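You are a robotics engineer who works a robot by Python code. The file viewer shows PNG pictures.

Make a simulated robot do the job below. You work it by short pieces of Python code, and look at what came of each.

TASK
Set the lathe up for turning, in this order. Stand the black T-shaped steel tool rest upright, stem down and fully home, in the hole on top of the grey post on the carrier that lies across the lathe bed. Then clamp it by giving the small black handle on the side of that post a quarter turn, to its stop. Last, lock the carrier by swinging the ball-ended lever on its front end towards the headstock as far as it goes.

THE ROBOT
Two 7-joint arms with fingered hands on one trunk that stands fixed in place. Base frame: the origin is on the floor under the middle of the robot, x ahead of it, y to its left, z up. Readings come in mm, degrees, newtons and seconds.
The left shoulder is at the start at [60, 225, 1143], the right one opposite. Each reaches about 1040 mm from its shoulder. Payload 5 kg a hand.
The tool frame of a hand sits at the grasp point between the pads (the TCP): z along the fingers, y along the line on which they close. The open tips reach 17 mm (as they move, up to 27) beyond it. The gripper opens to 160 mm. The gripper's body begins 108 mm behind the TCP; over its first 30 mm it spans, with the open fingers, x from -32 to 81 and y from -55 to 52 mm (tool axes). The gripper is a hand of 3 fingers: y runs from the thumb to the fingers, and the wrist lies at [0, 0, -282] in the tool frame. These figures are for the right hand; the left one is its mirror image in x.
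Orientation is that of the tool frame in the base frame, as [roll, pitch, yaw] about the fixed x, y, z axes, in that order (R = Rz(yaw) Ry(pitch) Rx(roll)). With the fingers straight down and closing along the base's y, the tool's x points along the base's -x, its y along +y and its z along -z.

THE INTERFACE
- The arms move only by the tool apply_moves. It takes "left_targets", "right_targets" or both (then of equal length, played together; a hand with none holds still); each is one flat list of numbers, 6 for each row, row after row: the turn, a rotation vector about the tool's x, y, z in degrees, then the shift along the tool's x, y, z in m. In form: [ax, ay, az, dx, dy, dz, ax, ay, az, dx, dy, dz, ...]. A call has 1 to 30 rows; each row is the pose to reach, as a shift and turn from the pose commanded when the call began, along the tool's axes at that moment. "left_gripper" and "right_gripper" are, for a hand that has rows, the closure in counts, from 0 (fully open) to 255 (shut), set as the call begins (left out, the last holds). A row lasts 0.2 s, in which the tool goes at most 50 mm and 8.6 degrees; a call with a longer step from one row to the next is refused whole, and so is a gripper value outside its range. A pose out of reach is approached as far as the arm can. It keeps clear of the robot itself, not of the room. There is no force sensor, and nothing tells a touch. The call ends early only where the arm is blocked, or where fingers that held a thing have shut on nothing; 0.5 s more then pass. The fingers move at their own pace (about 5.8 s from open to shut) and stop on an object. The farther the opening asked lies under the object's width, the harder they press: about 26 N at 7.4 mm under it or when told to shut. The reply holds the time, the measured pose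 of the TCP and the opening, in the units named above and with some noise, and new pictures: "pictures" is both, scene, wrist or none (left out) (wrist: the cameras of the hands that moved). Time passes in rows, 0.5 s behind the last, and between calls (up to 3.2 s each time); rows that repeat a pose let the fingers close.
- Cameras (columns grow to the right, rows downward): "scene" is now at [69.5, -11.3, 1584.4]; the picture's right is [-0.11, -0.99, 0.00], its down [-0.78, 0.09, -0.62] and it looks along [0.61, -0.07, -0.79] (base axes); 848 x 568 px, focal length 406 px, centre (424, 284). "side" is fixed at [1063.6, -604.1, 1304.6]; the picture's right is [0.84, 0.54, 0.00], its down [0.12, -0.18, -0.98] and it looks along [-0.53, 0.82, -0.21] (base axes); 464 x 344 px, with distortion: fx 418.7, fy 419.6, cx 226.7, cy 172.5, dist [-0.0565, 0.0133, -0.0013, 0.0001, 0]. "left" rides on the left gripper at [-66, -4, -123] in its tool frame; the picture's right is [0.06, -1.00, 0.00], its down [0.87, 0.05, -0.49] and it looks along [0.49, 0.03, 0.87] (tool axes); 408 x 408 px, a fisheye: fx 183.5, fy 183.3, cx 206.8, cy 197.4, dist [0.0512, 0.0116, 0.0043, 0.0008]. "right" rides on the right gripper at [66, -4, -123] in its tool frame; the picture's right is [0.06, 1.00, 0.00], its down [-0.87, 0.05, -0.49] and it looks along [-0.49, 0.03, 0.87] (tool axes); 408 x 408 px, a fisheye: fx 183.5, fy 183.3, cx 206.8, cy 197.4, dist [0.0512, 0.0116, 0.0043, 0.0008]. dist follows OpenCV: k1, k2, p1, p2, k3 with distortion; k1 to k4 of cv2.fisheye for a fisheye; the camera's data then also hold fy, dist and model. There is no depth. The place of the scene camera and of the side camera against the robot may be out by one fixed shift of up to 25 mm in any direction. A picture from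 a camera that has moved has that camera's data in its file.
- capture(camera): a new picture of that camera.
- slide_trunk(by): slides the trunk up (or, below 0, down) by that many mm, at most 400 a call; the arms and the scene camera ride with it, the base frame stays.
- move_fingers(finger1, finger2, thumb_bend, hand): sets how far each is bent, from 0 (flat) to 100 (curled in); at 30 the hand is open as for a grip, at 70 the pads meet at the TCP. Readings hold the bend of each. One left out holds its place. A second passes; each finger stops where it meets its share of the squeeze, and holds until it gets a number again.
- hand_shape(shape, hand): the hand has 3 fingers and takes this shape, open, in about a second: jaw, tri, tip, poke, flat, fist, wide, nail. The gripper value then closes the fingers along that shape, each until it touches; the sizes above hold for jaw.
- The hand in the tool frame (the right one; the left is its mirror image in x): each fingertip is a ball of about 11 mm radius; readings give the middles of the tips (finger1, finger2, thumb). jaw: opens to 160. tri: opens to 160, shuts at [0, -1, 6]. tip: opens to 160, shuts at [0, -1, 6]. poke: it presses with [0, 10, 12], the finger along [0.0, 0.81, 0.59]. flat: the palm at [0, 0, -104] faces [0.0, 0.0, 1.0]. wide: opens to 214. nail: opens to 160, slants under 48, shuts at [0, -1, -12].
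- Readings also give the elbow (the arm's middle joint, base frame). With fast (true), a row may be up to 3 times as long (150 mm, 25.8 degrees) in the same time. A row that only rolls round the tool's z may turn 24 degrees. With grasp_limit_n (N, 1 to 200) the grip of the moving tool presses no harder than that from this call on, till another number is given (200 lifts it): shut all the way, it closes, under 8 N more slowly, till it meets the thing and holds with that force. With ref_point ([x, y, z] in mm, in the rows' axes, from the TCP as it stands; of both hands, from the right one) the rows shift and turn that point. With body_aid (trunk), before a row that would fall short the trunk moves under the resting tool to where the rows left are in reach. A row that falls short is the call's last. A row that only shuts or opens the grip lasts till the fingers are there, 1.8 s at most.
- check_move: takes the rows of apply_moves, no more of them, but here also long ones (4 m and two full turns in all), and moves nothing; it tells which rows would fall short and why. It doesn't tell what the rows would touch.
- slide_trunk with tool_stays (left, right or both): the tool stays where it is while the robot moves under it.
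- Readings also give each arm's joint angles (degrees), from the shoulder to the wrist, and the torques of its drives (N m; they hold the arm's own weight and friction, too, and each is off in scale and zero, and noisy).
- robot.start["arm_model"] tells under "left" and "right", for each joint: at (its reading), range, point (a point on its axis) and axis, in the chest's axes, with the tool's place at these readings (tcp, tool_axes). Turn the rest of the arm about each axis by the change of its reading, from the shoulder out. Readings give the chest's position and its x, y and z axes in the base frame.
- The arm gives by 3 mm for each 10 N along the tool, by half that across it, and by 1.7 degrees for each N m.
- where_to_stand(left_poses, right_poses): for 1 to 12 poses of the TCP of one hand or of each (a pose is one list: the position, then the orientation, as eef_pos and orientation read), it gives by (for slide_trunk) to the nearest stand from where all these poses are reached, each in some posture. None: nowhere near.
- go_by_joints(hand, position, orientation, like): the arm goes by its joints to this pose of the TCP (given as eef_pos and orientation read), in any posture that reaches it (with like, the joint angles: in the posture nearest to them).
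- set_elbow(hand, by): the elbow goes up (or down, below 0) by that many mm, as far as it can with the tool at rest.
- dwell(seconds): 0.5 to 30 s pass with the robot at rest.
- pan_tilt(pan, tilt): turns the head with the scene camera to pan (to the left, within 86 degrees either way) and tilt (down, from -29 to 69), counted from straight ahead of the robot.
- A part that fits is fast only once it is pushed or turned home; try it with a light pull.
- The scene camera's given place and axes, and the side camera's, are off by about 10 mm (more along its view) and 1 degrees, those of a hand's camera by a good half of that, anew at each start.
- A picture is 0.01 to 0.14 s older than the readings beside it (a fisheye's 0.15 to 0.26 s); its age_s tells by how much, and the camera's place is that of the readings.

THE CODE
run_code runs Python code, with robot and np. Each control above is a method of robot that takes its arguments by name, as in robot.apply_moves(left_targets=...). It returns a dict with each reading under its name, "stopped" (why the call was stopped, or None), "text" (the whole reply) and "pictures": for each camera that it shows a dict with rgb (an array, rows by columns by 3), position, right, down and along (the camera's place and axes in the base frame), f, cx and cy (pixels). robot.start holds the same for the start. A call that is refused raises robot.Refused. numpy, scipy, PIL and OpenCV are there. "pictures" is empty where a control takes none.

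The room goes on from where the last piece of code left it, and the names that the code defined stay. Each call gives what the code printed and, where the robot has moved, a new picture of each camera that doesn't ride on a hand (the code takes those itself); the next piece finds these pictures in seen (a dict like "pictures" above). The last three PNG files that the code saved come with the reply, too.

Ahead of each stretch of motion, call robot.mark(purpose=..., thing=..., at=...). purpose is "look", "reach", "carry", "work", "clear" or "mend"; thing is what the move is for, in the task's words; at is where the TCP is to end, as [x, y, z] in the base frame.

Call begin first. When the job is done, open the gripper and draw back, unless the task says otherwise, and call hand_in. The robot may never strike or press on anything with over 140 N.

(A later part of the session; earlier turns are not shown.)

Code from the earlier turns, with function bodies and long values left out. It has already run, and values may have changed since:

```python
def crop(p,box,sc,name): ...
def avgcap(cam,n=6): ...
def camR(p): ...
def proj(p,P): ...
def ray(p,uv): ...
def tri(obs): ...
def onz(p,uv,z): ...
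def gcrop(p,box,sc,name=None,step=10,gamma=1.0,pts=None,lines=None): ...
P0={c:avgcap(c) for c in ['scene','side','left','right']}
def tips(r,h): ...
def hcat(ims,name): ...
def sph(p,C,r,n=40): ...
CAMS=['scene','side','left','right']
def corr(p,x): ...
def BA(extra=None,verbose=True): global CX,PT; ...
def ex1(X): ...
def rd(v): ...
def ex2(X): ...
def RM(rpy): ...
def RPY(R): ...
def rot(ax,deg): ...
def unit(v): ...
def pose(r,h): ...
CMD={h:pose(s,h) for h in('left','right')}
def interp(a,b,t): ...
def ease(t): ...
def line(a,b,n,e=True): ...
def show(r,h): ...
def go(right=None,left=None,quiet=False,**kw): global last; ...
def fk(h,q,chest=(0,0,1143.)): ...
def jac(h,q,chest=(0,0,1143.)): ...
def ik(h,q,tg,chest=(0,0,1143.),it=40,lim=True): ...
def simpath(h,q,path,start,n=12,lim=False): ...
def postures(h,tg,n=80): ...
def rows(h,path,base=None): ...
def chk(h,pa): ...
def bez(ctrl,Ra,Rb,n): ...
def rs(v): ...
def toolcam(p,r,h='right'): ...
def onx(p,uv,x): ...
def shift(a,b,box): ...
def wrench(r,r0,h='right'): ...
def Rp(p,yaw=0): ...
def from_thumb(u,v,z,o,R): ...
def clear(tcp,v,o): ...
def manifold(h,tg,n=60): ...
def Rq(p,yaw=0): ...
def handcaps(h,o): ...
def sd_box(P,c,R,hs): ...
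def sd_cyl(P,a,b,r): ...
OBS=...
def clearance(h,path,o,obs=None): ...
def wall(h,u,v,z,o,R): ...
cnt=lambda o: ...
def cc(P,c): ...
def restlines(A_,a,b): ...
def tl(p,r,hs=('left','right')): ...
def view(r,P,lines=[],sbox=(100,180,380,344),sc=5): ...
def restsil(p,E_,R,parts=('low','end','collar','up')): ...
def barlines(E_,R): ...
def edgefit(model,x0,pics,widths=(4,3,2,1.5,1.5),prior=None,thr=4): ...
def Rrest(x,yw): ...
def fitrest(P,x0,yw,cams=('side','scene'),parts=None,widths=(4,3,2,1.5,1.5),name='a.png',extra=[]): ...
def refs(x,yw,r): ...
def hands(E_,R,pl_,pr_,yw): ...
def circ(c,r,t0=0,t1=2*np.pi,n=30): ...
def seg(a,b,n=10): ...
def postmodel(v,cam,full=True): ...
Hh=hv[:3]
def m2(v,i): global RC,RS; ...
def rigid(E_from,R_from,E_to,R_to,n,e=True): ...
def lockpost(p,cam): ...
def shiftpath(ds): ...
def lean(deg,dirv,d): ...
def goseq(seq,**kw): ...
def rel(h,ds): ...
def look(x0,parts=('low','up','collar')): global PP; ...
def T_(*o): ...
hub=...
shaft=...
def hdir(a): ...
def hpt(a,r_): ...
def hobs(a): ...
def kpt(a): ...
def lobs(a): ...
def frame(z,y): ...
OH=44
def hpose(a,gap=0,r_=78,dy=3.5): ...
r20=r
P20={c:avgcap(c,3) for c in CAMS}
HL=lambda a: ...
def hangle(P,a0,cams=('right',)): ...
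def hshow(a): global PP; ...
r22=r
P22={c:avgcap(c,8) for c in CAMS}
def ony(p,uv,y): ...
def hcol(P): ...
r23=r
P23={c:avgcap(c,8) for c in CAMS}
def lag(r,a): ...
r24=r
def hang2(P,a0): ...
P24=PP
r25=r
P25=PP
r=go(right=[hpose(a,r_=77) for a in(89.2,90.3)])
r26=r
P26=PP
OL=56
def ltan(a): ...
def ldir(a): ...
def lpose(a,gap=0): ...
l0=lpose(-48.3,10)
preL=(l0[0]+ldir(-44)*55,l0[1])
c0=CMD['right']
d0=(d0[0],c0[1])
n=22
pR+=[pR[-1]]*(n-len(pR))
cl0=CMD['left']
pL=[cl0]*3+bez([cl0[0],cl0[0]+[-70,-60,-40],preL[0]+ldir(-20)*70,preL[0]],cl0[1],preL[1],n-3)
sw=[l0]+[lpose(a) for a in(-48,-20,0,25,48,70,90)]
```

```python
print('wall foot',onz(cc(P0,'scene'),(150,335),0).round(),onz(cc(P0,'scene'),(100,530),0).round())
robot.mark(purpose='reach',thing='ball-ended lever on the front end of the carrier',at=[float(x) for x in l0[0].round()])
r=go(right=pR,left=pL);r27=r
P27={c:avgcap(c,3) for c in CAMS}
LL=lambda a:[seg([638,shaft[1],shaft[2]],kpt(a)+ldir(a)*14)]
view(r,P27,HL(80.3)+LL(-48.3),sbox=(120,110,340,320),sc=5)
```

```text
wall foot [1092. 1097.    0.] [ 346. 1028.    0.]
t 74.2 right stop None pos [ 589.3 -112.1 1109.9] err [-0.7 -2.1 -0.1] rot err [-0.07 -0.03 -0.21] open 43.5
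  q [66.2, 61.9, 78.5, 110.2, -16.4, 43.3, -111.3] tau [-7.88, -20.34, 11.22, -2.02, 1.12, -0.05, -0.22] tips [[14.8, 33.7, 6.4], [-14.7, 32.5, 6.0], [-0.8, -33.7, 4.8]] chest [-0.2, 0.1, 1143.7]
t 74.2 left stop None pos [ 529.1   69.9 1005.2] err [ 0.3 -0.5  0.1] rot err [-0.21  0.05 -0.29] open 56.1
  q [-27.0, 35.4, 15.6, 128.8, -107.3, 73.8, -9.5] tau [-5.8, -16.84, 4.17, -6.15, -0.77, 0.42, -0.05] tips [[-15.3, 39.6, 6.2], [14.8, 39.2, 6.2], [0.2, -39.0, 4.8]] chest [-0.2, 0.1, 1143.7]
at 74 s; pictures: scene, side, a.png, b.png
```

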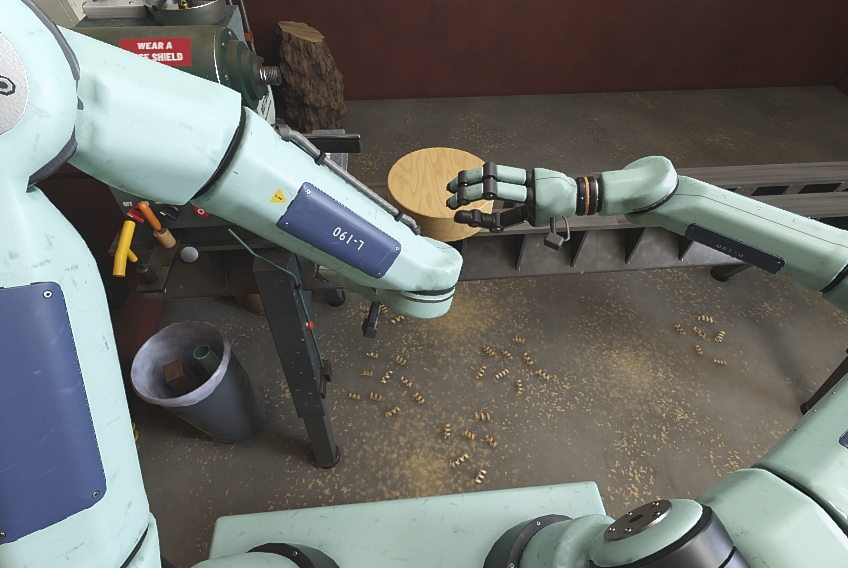

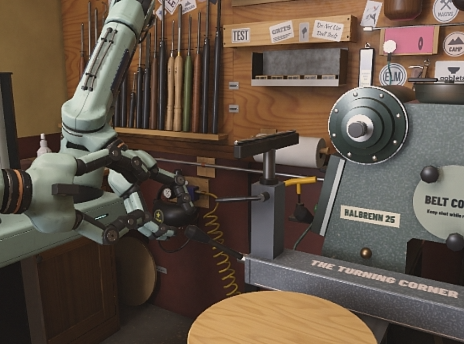

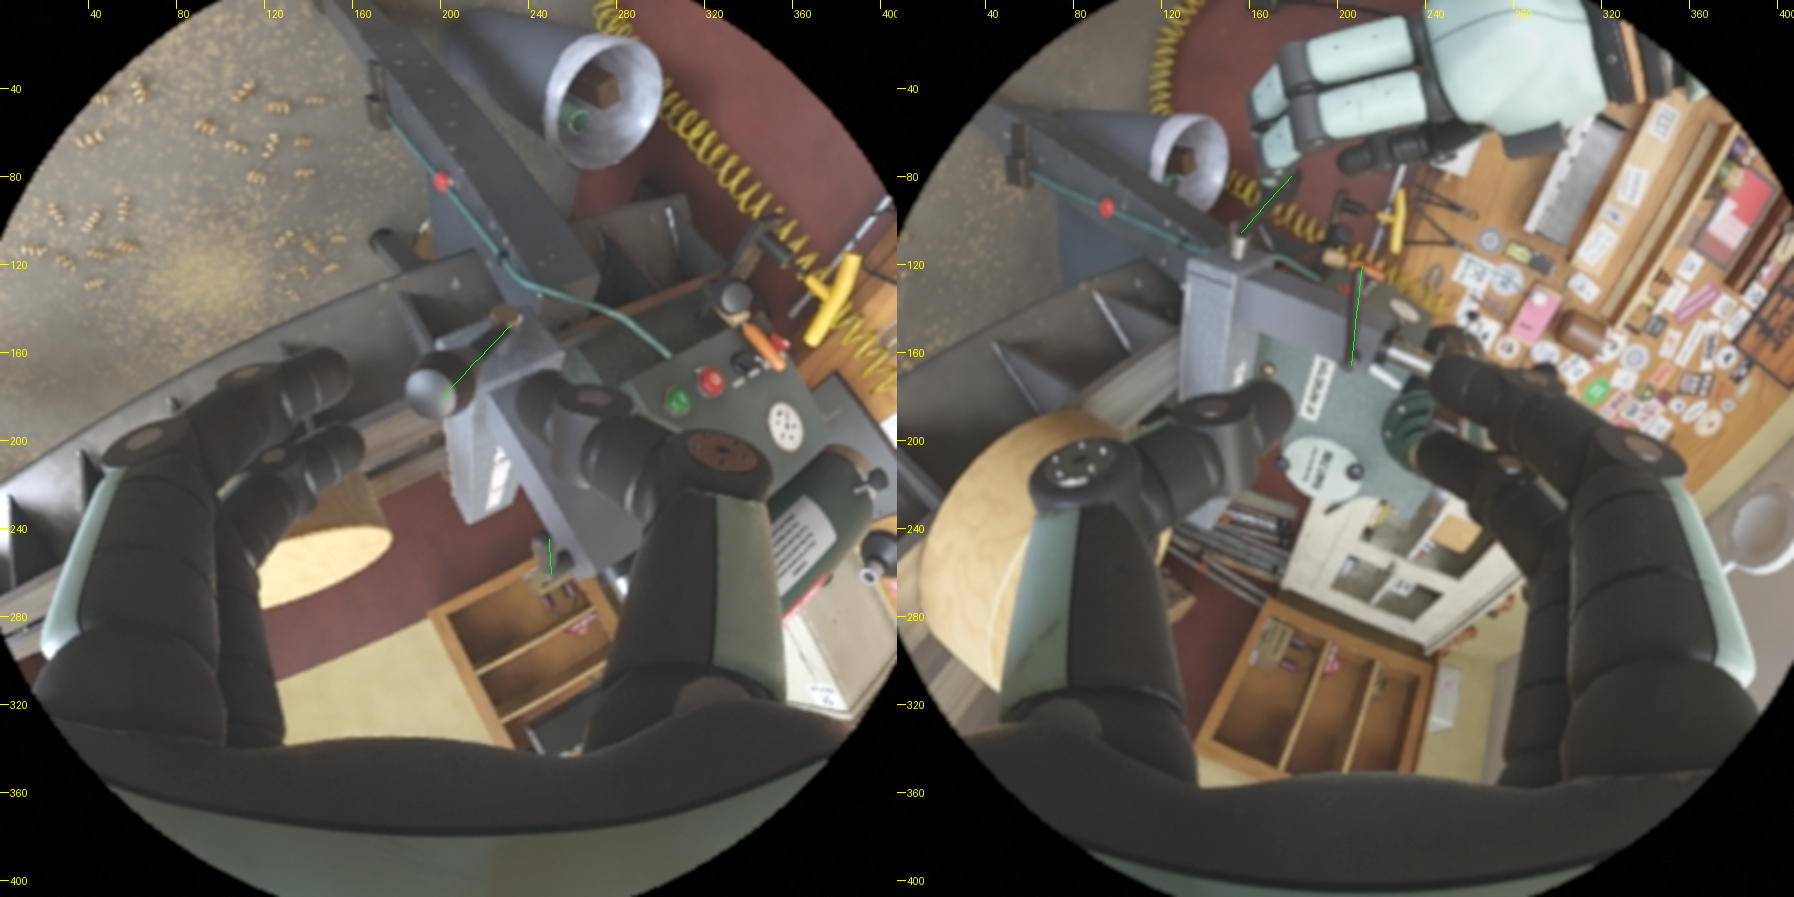

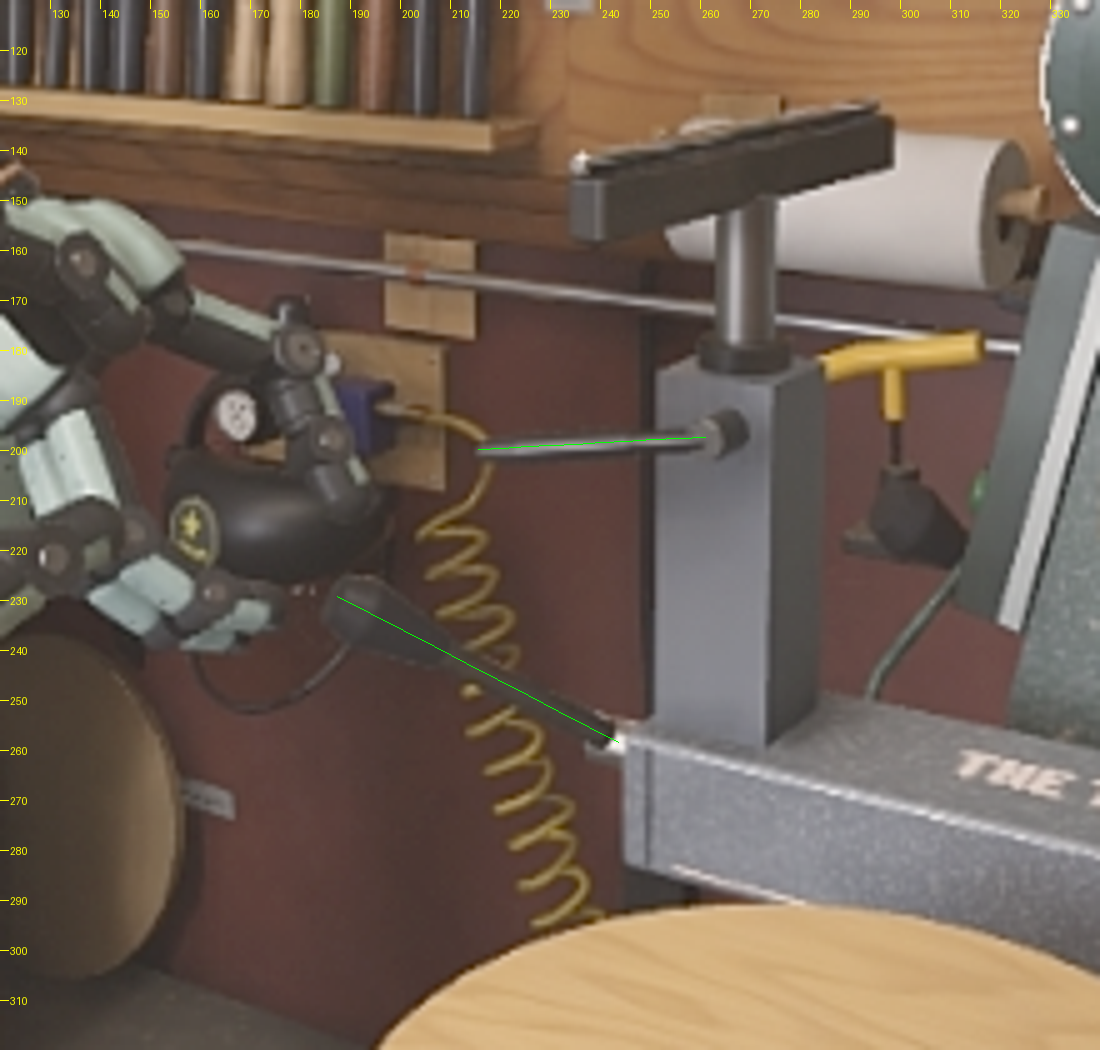

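```python
hcat([gcrop(P['side'],(225,120,310,300),6,gamma=.6) for P in(P20,P26,P27)],'a.png')
for nm,b in dict(barnear=(232,138,250,162),barfar=(285,126,302,148),post=(248,215,290,245),carrier=(300,245,400,300),carfar=(400,270,460,335),head=(330,90,410,160)).items(): print(nm,shift(P20['side'],P26['side'],b),shift(P20['side'],P27['side'],b))
```

```text
barnear (array([-0.74, -0.13]), 0.992) (array([-2.8 , -0.64]), 0.945)
barfar (array([ 0.97, -0.01]), 0.998) (array([3.02, 0.16]), 0.995)
post (array([  2.92, -22.99]), 0.779) (array([  2.76, -20.59]), 0.77)
carrier (array([-0.23, -0.08]), 0.988) (array([-0.28, -0.09]), 0.991)
carfar (array([-0.34, -0.1 ]), 0.999) (array([-0.37, -0.09]), 0.999)
head (array([ 0.02, -0.01]), 0.998) (array([0.07, 0.06]), 0.995)
at 74 s; pictures: a.png
```

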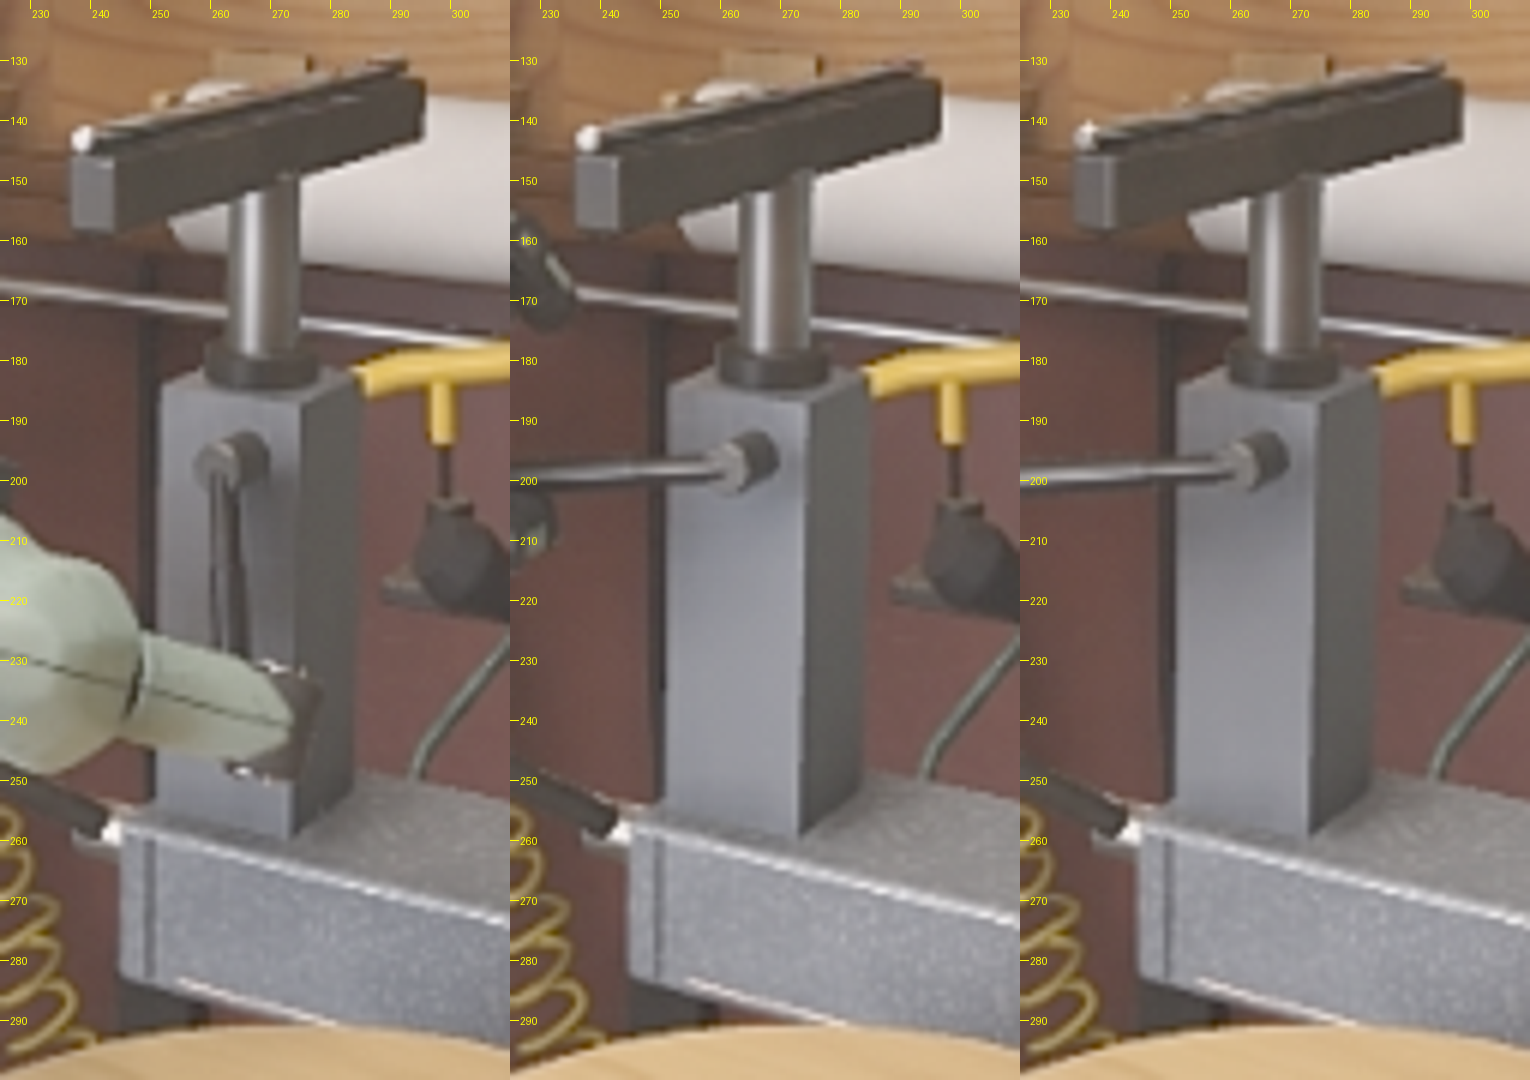

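```python
def baryaw(P): return round(float(shift(P20['side'],P['side'],(285,126,302,148))[0][0]),2)
for nm,P,rr in [('20',P20,r20),('22',P22,r22),('23',P23,r23),('24',P24,r24),('25',P25,r25),('26',P26,r26),('27',P27,r27)]: print(nm,rr['t'],baryaw(P))
c_=robot.capture(camera='side');print(c_['text'],c_['taken'],baryaw({'side':avgcap('side',4)}))
```

```text
20 58.4 0.0
22 61.5 -0.02
23 62.6 -0.07
24 66.8 0.25
25 68.4 0.45
26 69.4 0.97
27 74.2 3.02
taken  3.01
at 74 s; pictures: none, as the robot has not moved
```

```python
def llag(r,a):
    m=tips(r,'left')[:2].mean(0);mc=CMD['left'][0]+CMD['left'][1]@[0,39.4,6.2]
    l=(mc-m)@ltan(a);print('  lag mm',round(l,1),'wrench',wrench(r,r27,'left')[:3]);return l
def lshow(a):
    global PP
    PP={c:avgcap(c,3) for c in CAMS};L=LL(a)
    hcat([gcrop(cc(PP,'left'),(100,90,300,280),3.5,gamma=.6,step=20,lines=L),gcrop(cc(PP,'side'),(160,120,330,290),5,gamma=.6,lines=L),gcrop(cc(PP,'right'),(130,50,230,150),4,gamma=.6,lines=L)],'a.png')
    print('carrier shift',shift(P20['side'],PP['side'],(300,245,400,300)),'bar',baryaw(PP))
robot.mark(purpose='work',thing='ball-ended lever on the front end of the carrier',at=[float(x) for x in lpose(48)[0].round()])
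pL=line(preL,l0,6)+[lpose(-48.3,5)]+[lpose(a) for a in(-47,-43,-37.5,-31,-24,-17,-10,-4,0,2)]
r=go(left=pL);llag(r,2);r28=r;lshow(0);P28=PP
```

```text
t 78.1 left stop None pos [ 560.2  183.7 1010.1] err [-0.4 -5.3 -0.8] rot err [ 0.09 -0.07 -0.13] open 55.2
  q [7.0, 15.1, 15.8, 137.4, -116.6, 22.9, 12.9] tau [-1.21, -17.19, 1.16, -7.64, -0.22, 1.69, -0.07] tips [[-15.3, 39.6, 6.2], [15.3, 37.0, 6.0], [0.2, -39.0, 4.8]] chest [0.7, 0.6, 1142.0]
  lag mm 4.1 wrench [-4.58 -8.71  0.37]
carrier shift (array([-0.26, -0.1 ]), 0.99) bar 4.44
at 78 s; pictures: scene, side, a.png
```

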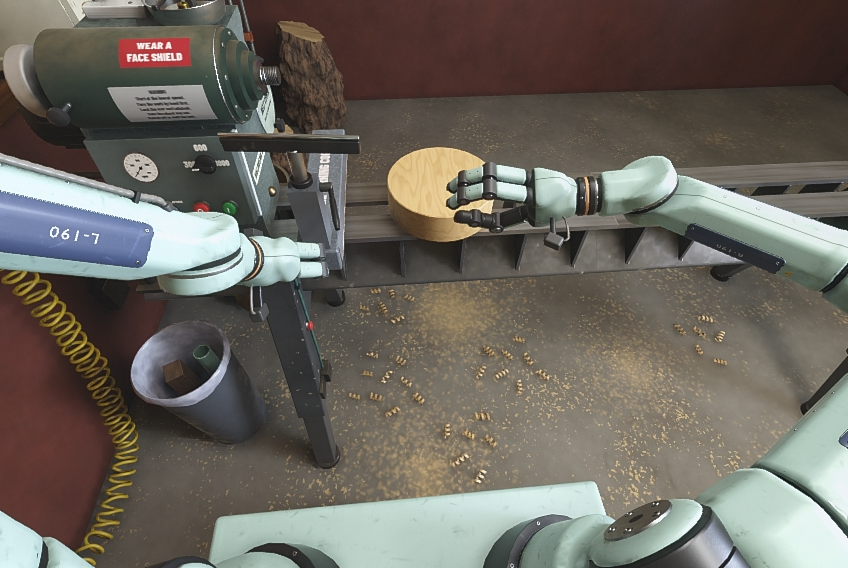

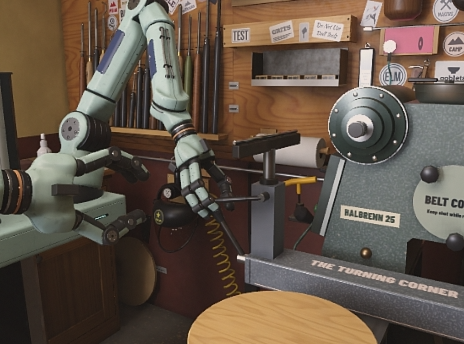

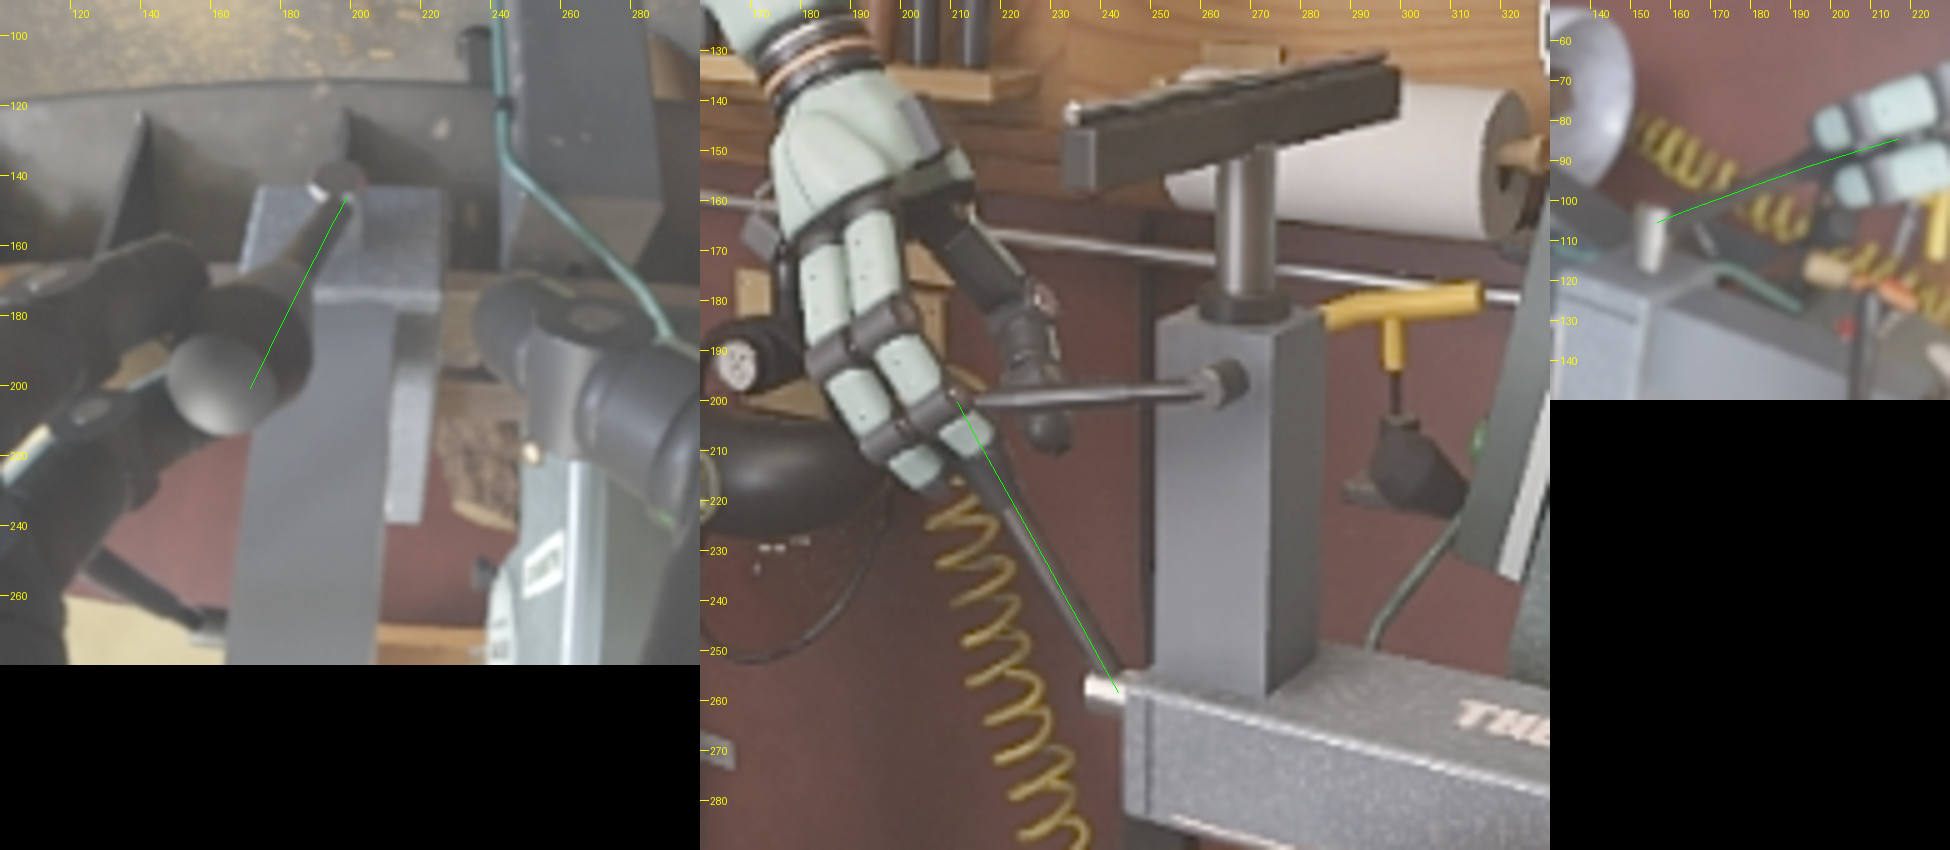

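```python
a0=2
for a1 in(17,29,39,49,59,69,79,89):
    r=go(left=[lpose(a0+(a1-a0)*k/3) for k in(1,2,3)]);l=llag(r,a1);a0=a1
    if l>8 or r['stopped']: break
print(a0);r29=r;aest=a0-l/1.85;print(aest);lshow(aest);P29=PP
```

```text
t 79.2 left stop None pos [ 559.4  213.7 1005.2] err [-1.2 -2.6 -0.1] rot err [-0.07  0.17 -0.04] open 56.0
  q [25.6, 13.9, 23.9, 137.2, -134.6, 9.6, 32.9] tau [-1.23, -17.03, 2.35, -6.67, -0.14, 1.13, -0.04] tips [[-14.6, 39.7, 6.7], [15.3, 37.0, 6.0], [0.2, -39.0, 4.8]] chest [0.8, 0.4, 1142.0]
  lag mm 1.4 wrench [  9.82 -11.16  15.69]
t 80.3 left stop None pos [559.3 228.9 997.1] err [-1.3 -8.1  1.4] rot err [ 0.    0.21 -0.66] open 59.8
  q [51.6, 18.5, 44.5, 136.0, -147.1, 4.7, 42.4] tau [2.46, -17.65, 0.21, -7.76, 0.06, 2.42, -0.06] tips [[-15.6, 45.0, 7.4], [15.2, 41.7, 5.9], [0.2, -39.0, 4.8]] chest [-0.7, -0.9, 1143.0]
  lag mm 11.7 wrench [ 24.07 -21.16   9.32]
29
22.69332853249091
carrier shift (array([-0.27, -0.11]), 0.99) bar 5.33
at 80 s; pictures: scene, side, a.png
```

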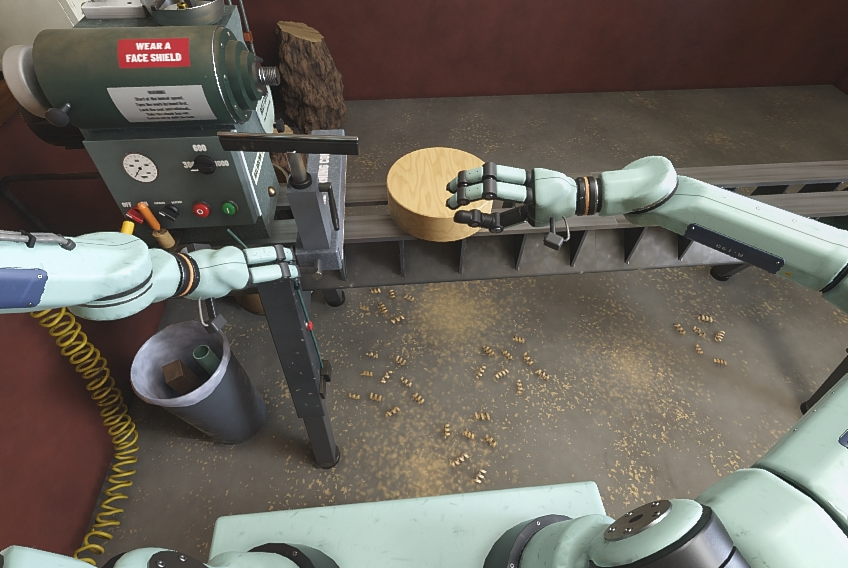

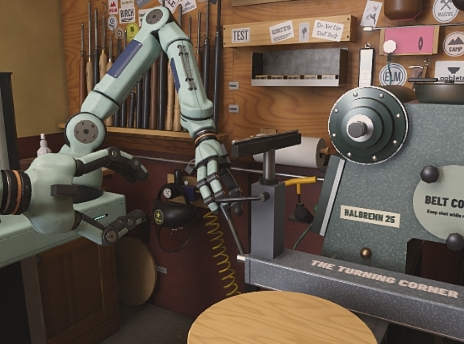

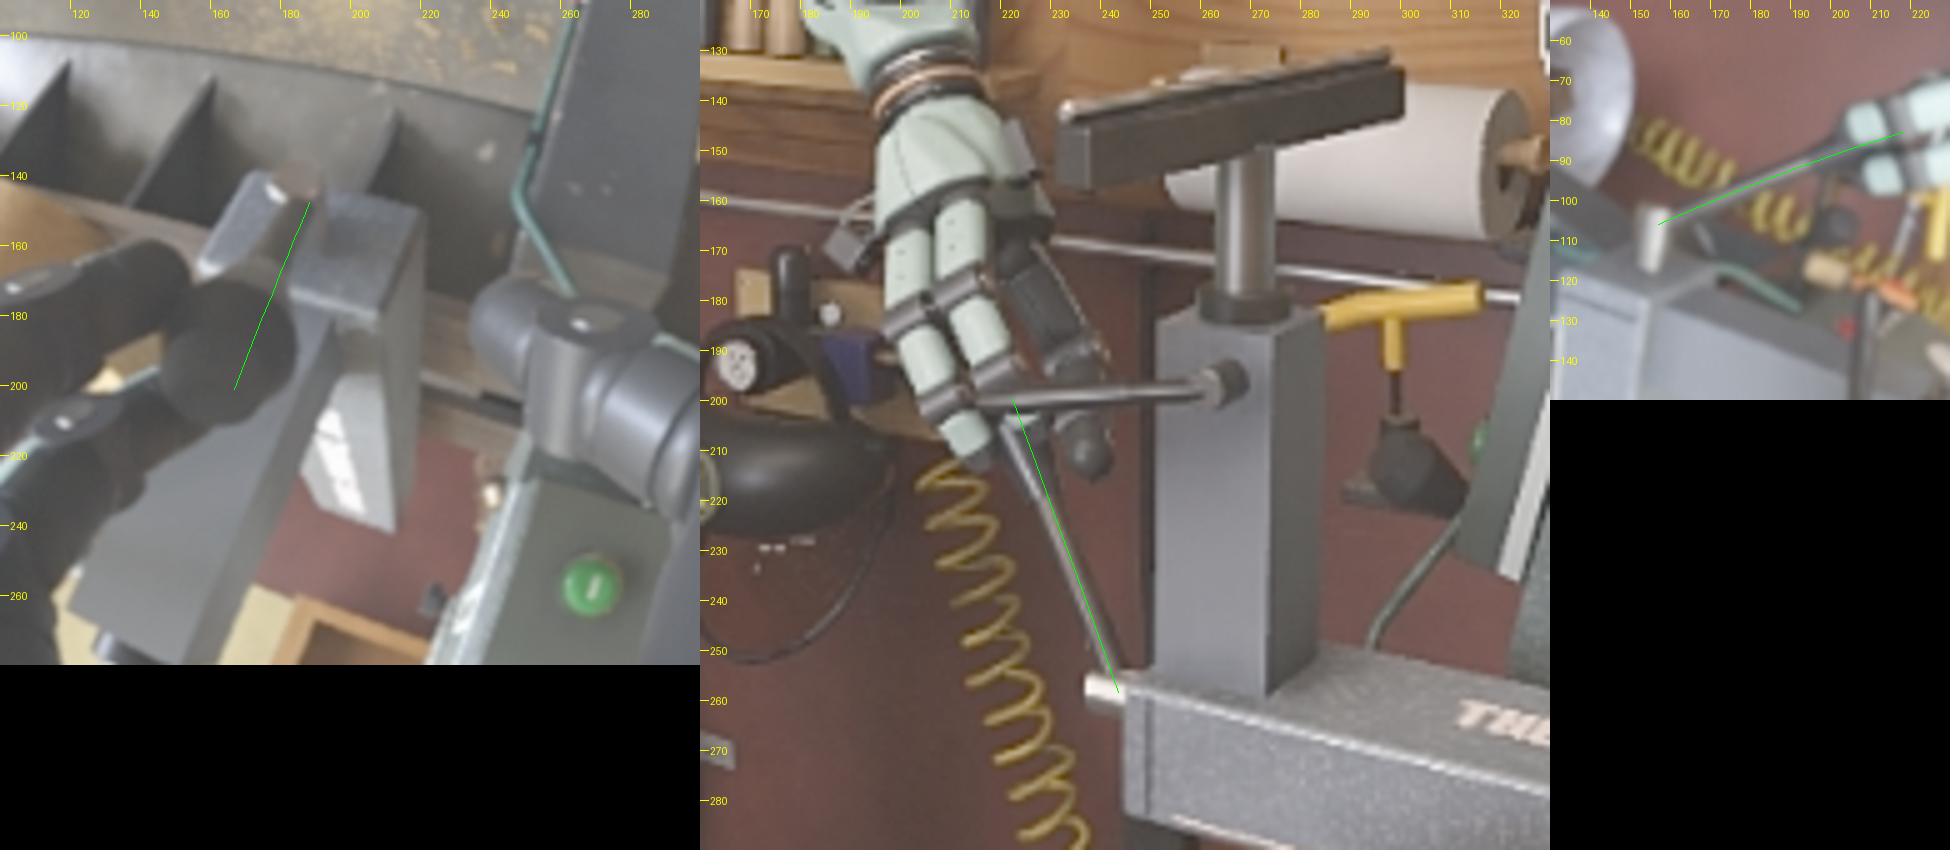

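```python
r=go(left=[lpose(a) for a in(30.7,32.2)]);l=llag(r,32);r30=r;lshow(22);P30=PP
for P in(P29,P30): print(P['side']['rgb'][221:224,222:237].astype(float).mean((0,2)).round())
print(shift(P29['side'],P30['side'],(226,220,238,240)))
```

```text
t 81.2 left stop None pos [558.5 230.  995.9] err [ -2.1 -12.2   3.5] rot err [ 0.3  -0.08 -0.71] open 60.2
  q [56.9, 20.5, 49.0, 135.9, -148.4, 4.5, 42.5] tau [7.6, -18.57, -4.22, -9.55, 0.12, 4.27, -0.09] tips [[-15.6, 45.0, 7.4], [16.0, 42.7, 6.8], [0.2, -39.0, 4.8]] chest [-1.0, -1.4, 1143.1]
  lag mm 16.5 wrench [ 26.51 -30.16  10.24]
carrier shift (array([-0.25, -0.1 ]), 0.99) bar 5.49
[ 32.  32.  33.  33.  32.  40.  74. 102.  87.  53.  37.  39.  41.  41.
  42.]
[ 31.  31.  32.  33.  32.  40.  74. 102.  87.  53.  37.  40.  40.  41.
  42.]
(array([0.22, 0.59]), 0.997)
at 81 s; pictures: scene, side, a.png
```

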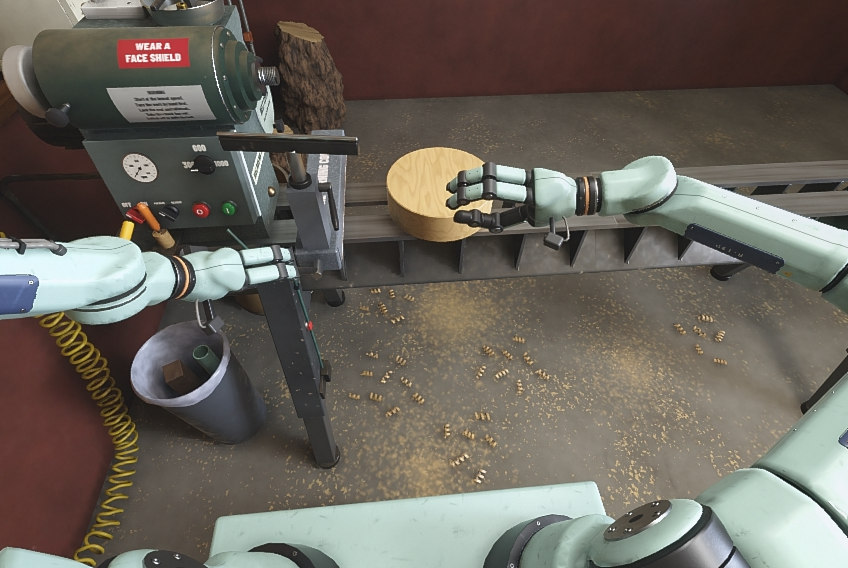

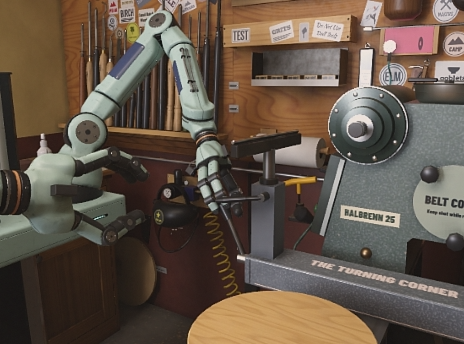

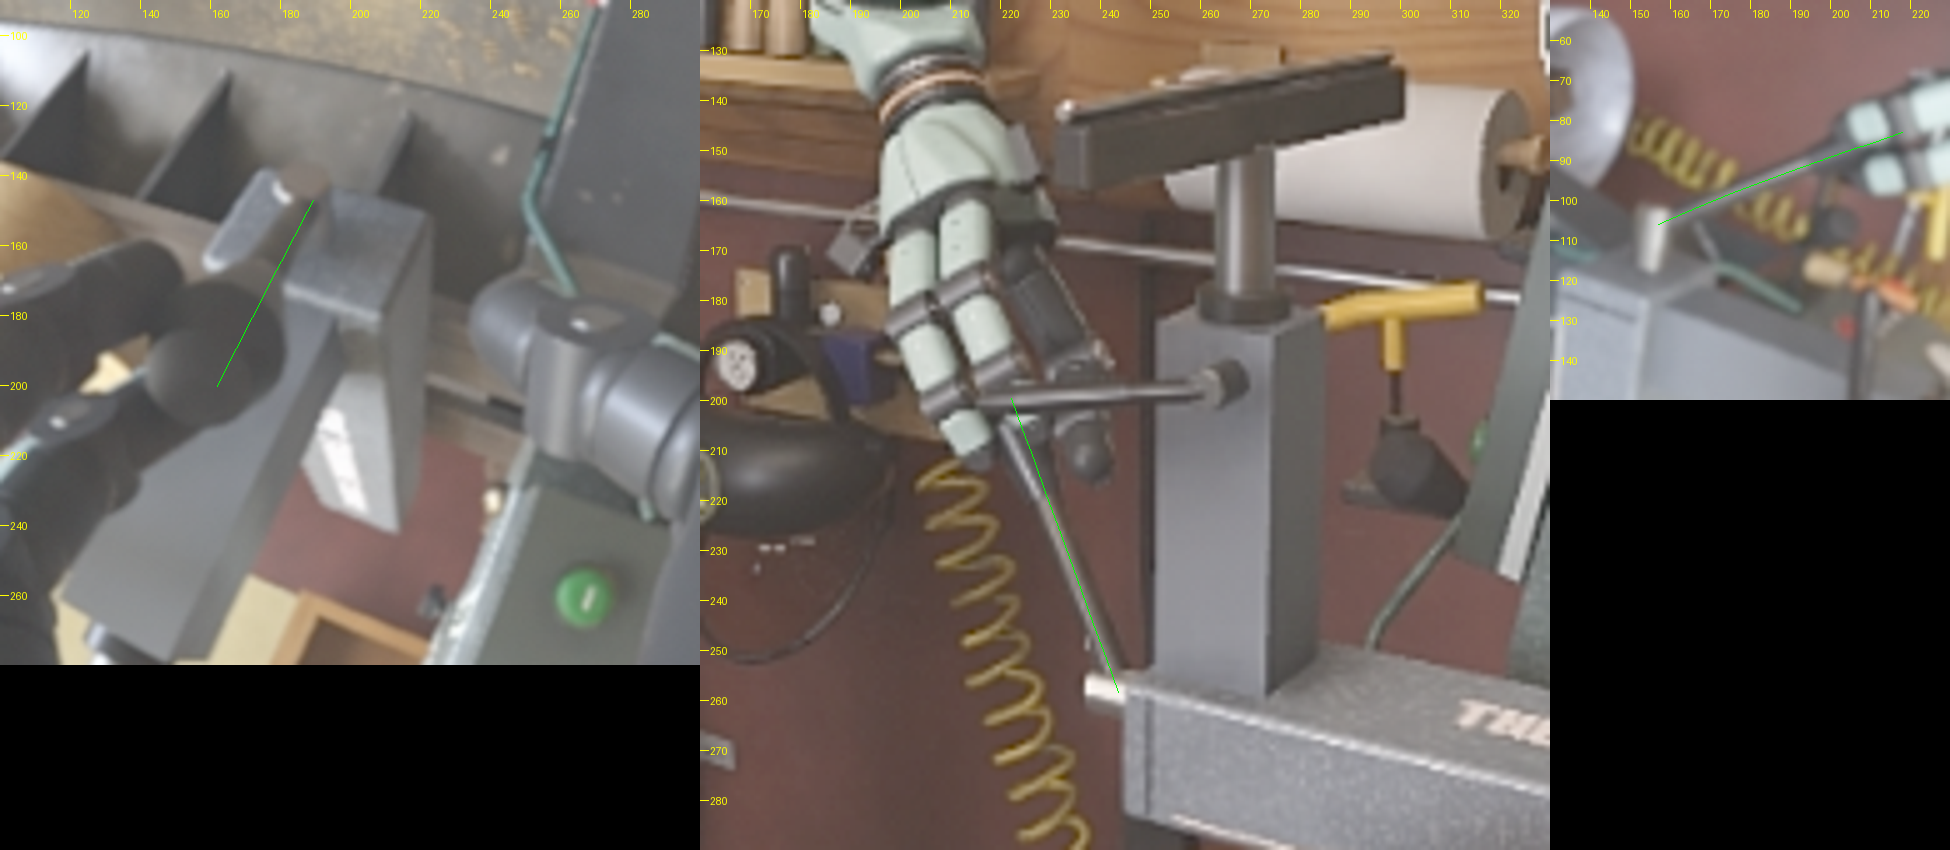

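```python
c0=CMD['left'];b0=lpose(20,7)
end=np.array([470,270,1150.])
pL=line(c0,b0,4)+bez([b0[0],b0[0]+ldir(20)*80,end],b0[1],b0[1],11)
clearance('left',pL[3:],np.minimum(120,56+27.6*.2*np.arange(3,15)),{**OBS,'lever':lobs(20)})
robot.mark(purpose='clear',thing='ball-ended lever on the front end of the carrier',at=[float(x) for x in end])
r=go(left=pL,left_gripper=cnt(120));r31=r
lshow(20);P31=PP
for P in(P30,P31): print('lever',P['side']['rgb'][221:224,222:237].astype(float).mean((0,2)).round())
for P in(P26,P31): print('handle',P['side']['rgb'][192:203,234:244].astype(float).mean((1,2)).round())
x31=fitrest(P31,[*(Hh+[0,0,-97]),0,0],-7,name='c.png',parts=[('up','collar')]*2,widths=(2,1.5,1.2,1));print((x31[:3]-Hh).round(1))
hcat([gcrop(P['scene'],(90,100,520,330),2.2,step=40) for P in(P0,P31)],'b.png')
```

```text
left {'handle': (64.9, 0), 'lever': (11.7, 0)}
t 85.4 left stop None pos [ 468.8  270.  1150.5] err [-1.2  0.   0.5] rot err [-0.12 -0.04 -0.01] open 117.1
  q [25.6, -17.2, 14.2, 136.8, -151.2, -30.2, 70.3] tau [-1.87, -6.7, 2.47, -9.92, 0.35, 0.57, -0.01] tips [[-15.2, 69.7, 6.4], [15.2, 70.8, 5.9], [0.4, -71.5, 5.2]] chest [-0.1, -0.8, 1143.8]
carrier shift (array([-0.25, -0.12]), 0.99) bar 5.52
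lever [ 31.  31.  32.  33.  32.  40.  74. 102.  87.  53.  37.  40.  40.  41.
  42.]
lever [ 32.  32.  33.  33.  33.  40.  74. 103.  87.  53.  36.  38.  42.  43.
  43.]
handle [36. 36. 36. 37. 34. 47. 80. 83. 28. 31. 39.]
handle [ 38.  38.  38.  40.  40.  53.  99. 116.  34.  32.  41.]
end [699.1 162.4 991.9] roll,pitch [ 0.1 -0.5] rms 0.23
[ -0.2   0.5 -96.2]
at 85 s; pictures: scene, side, a.png, c.png, b.png
```

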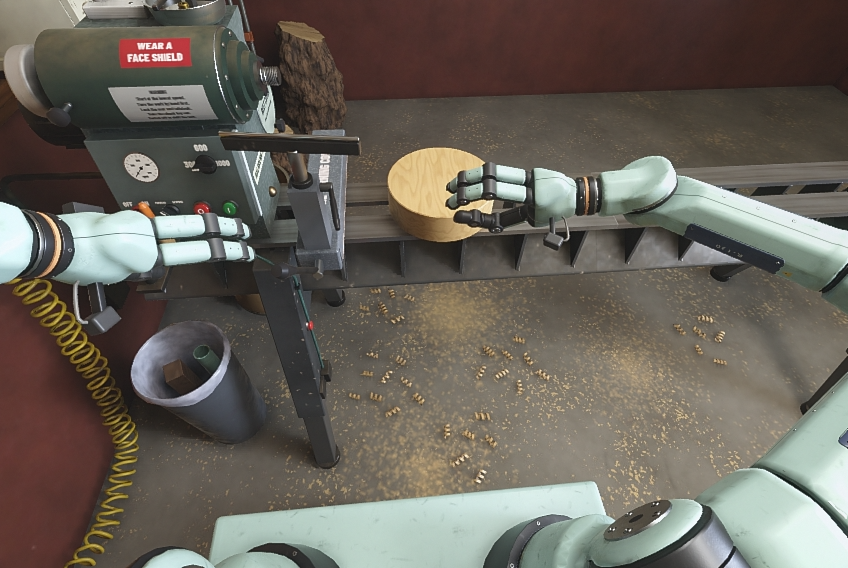

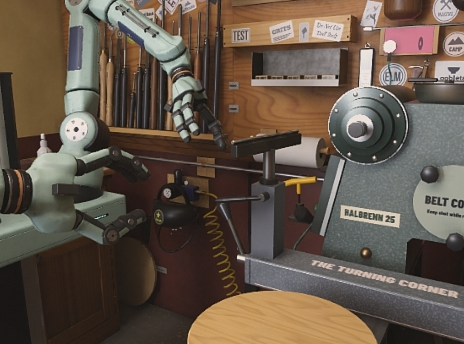

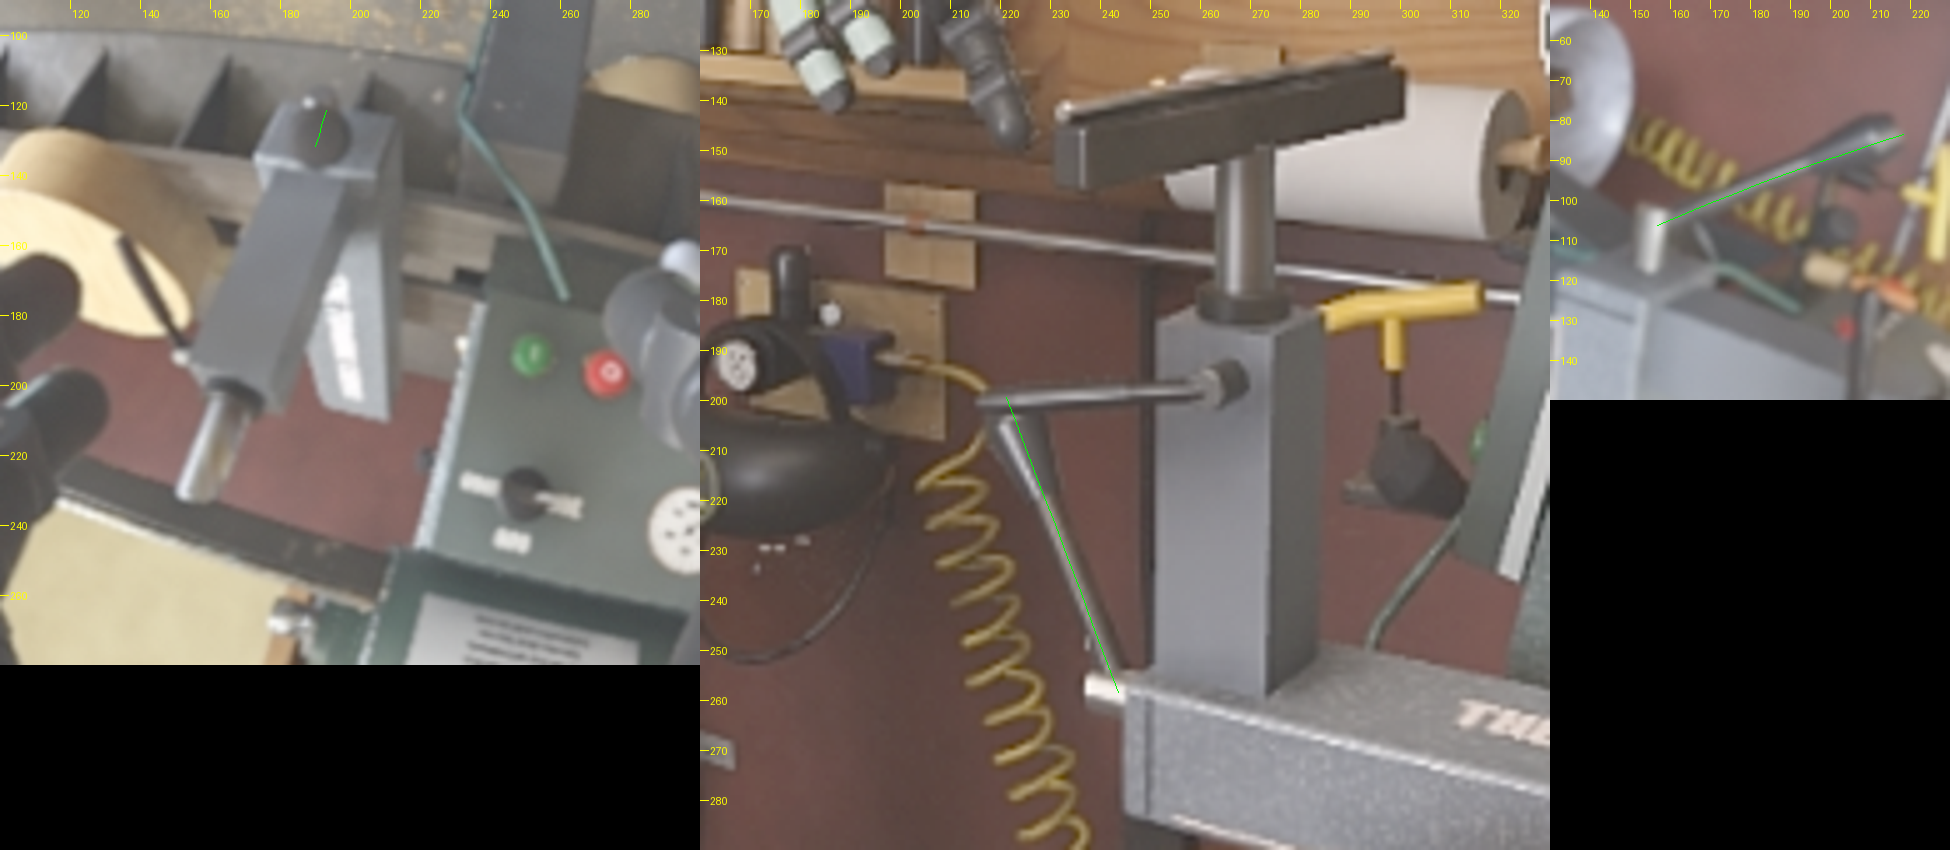

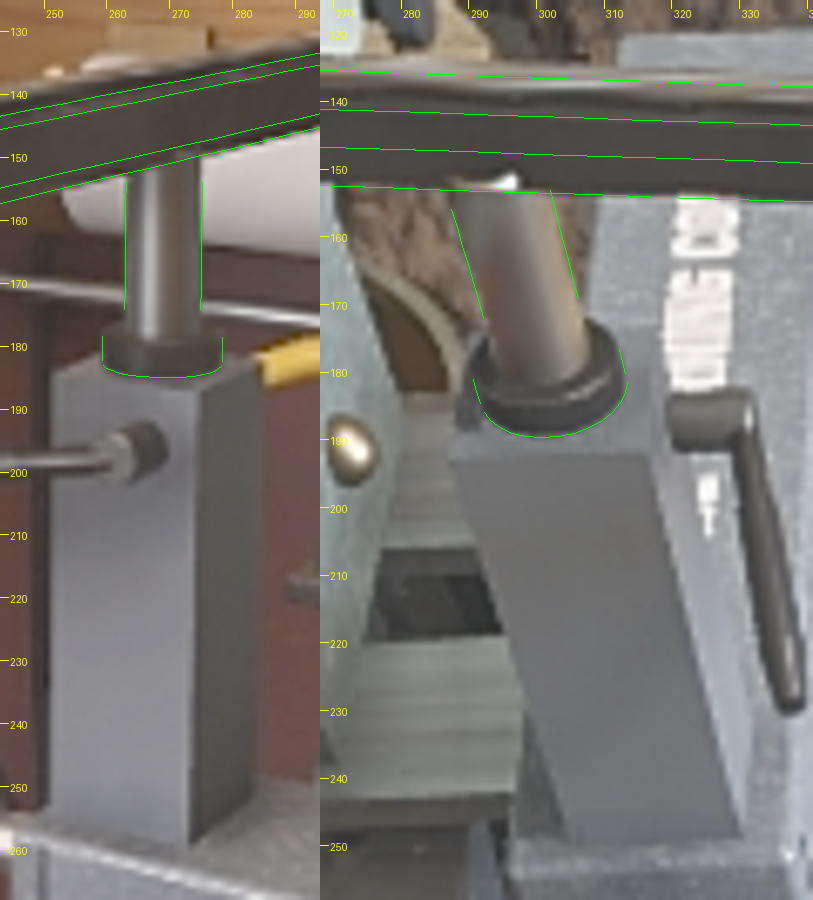

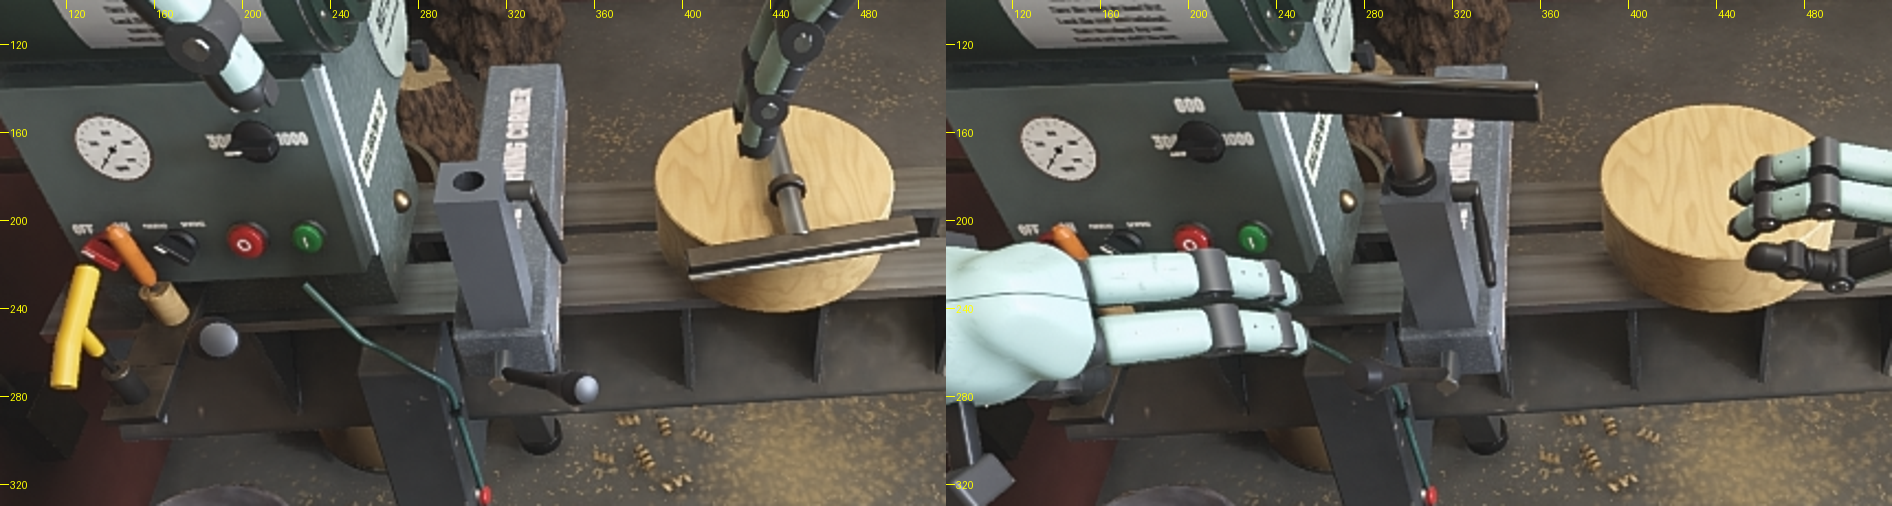

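Request:
hand_in()

```text
Handed in.
```

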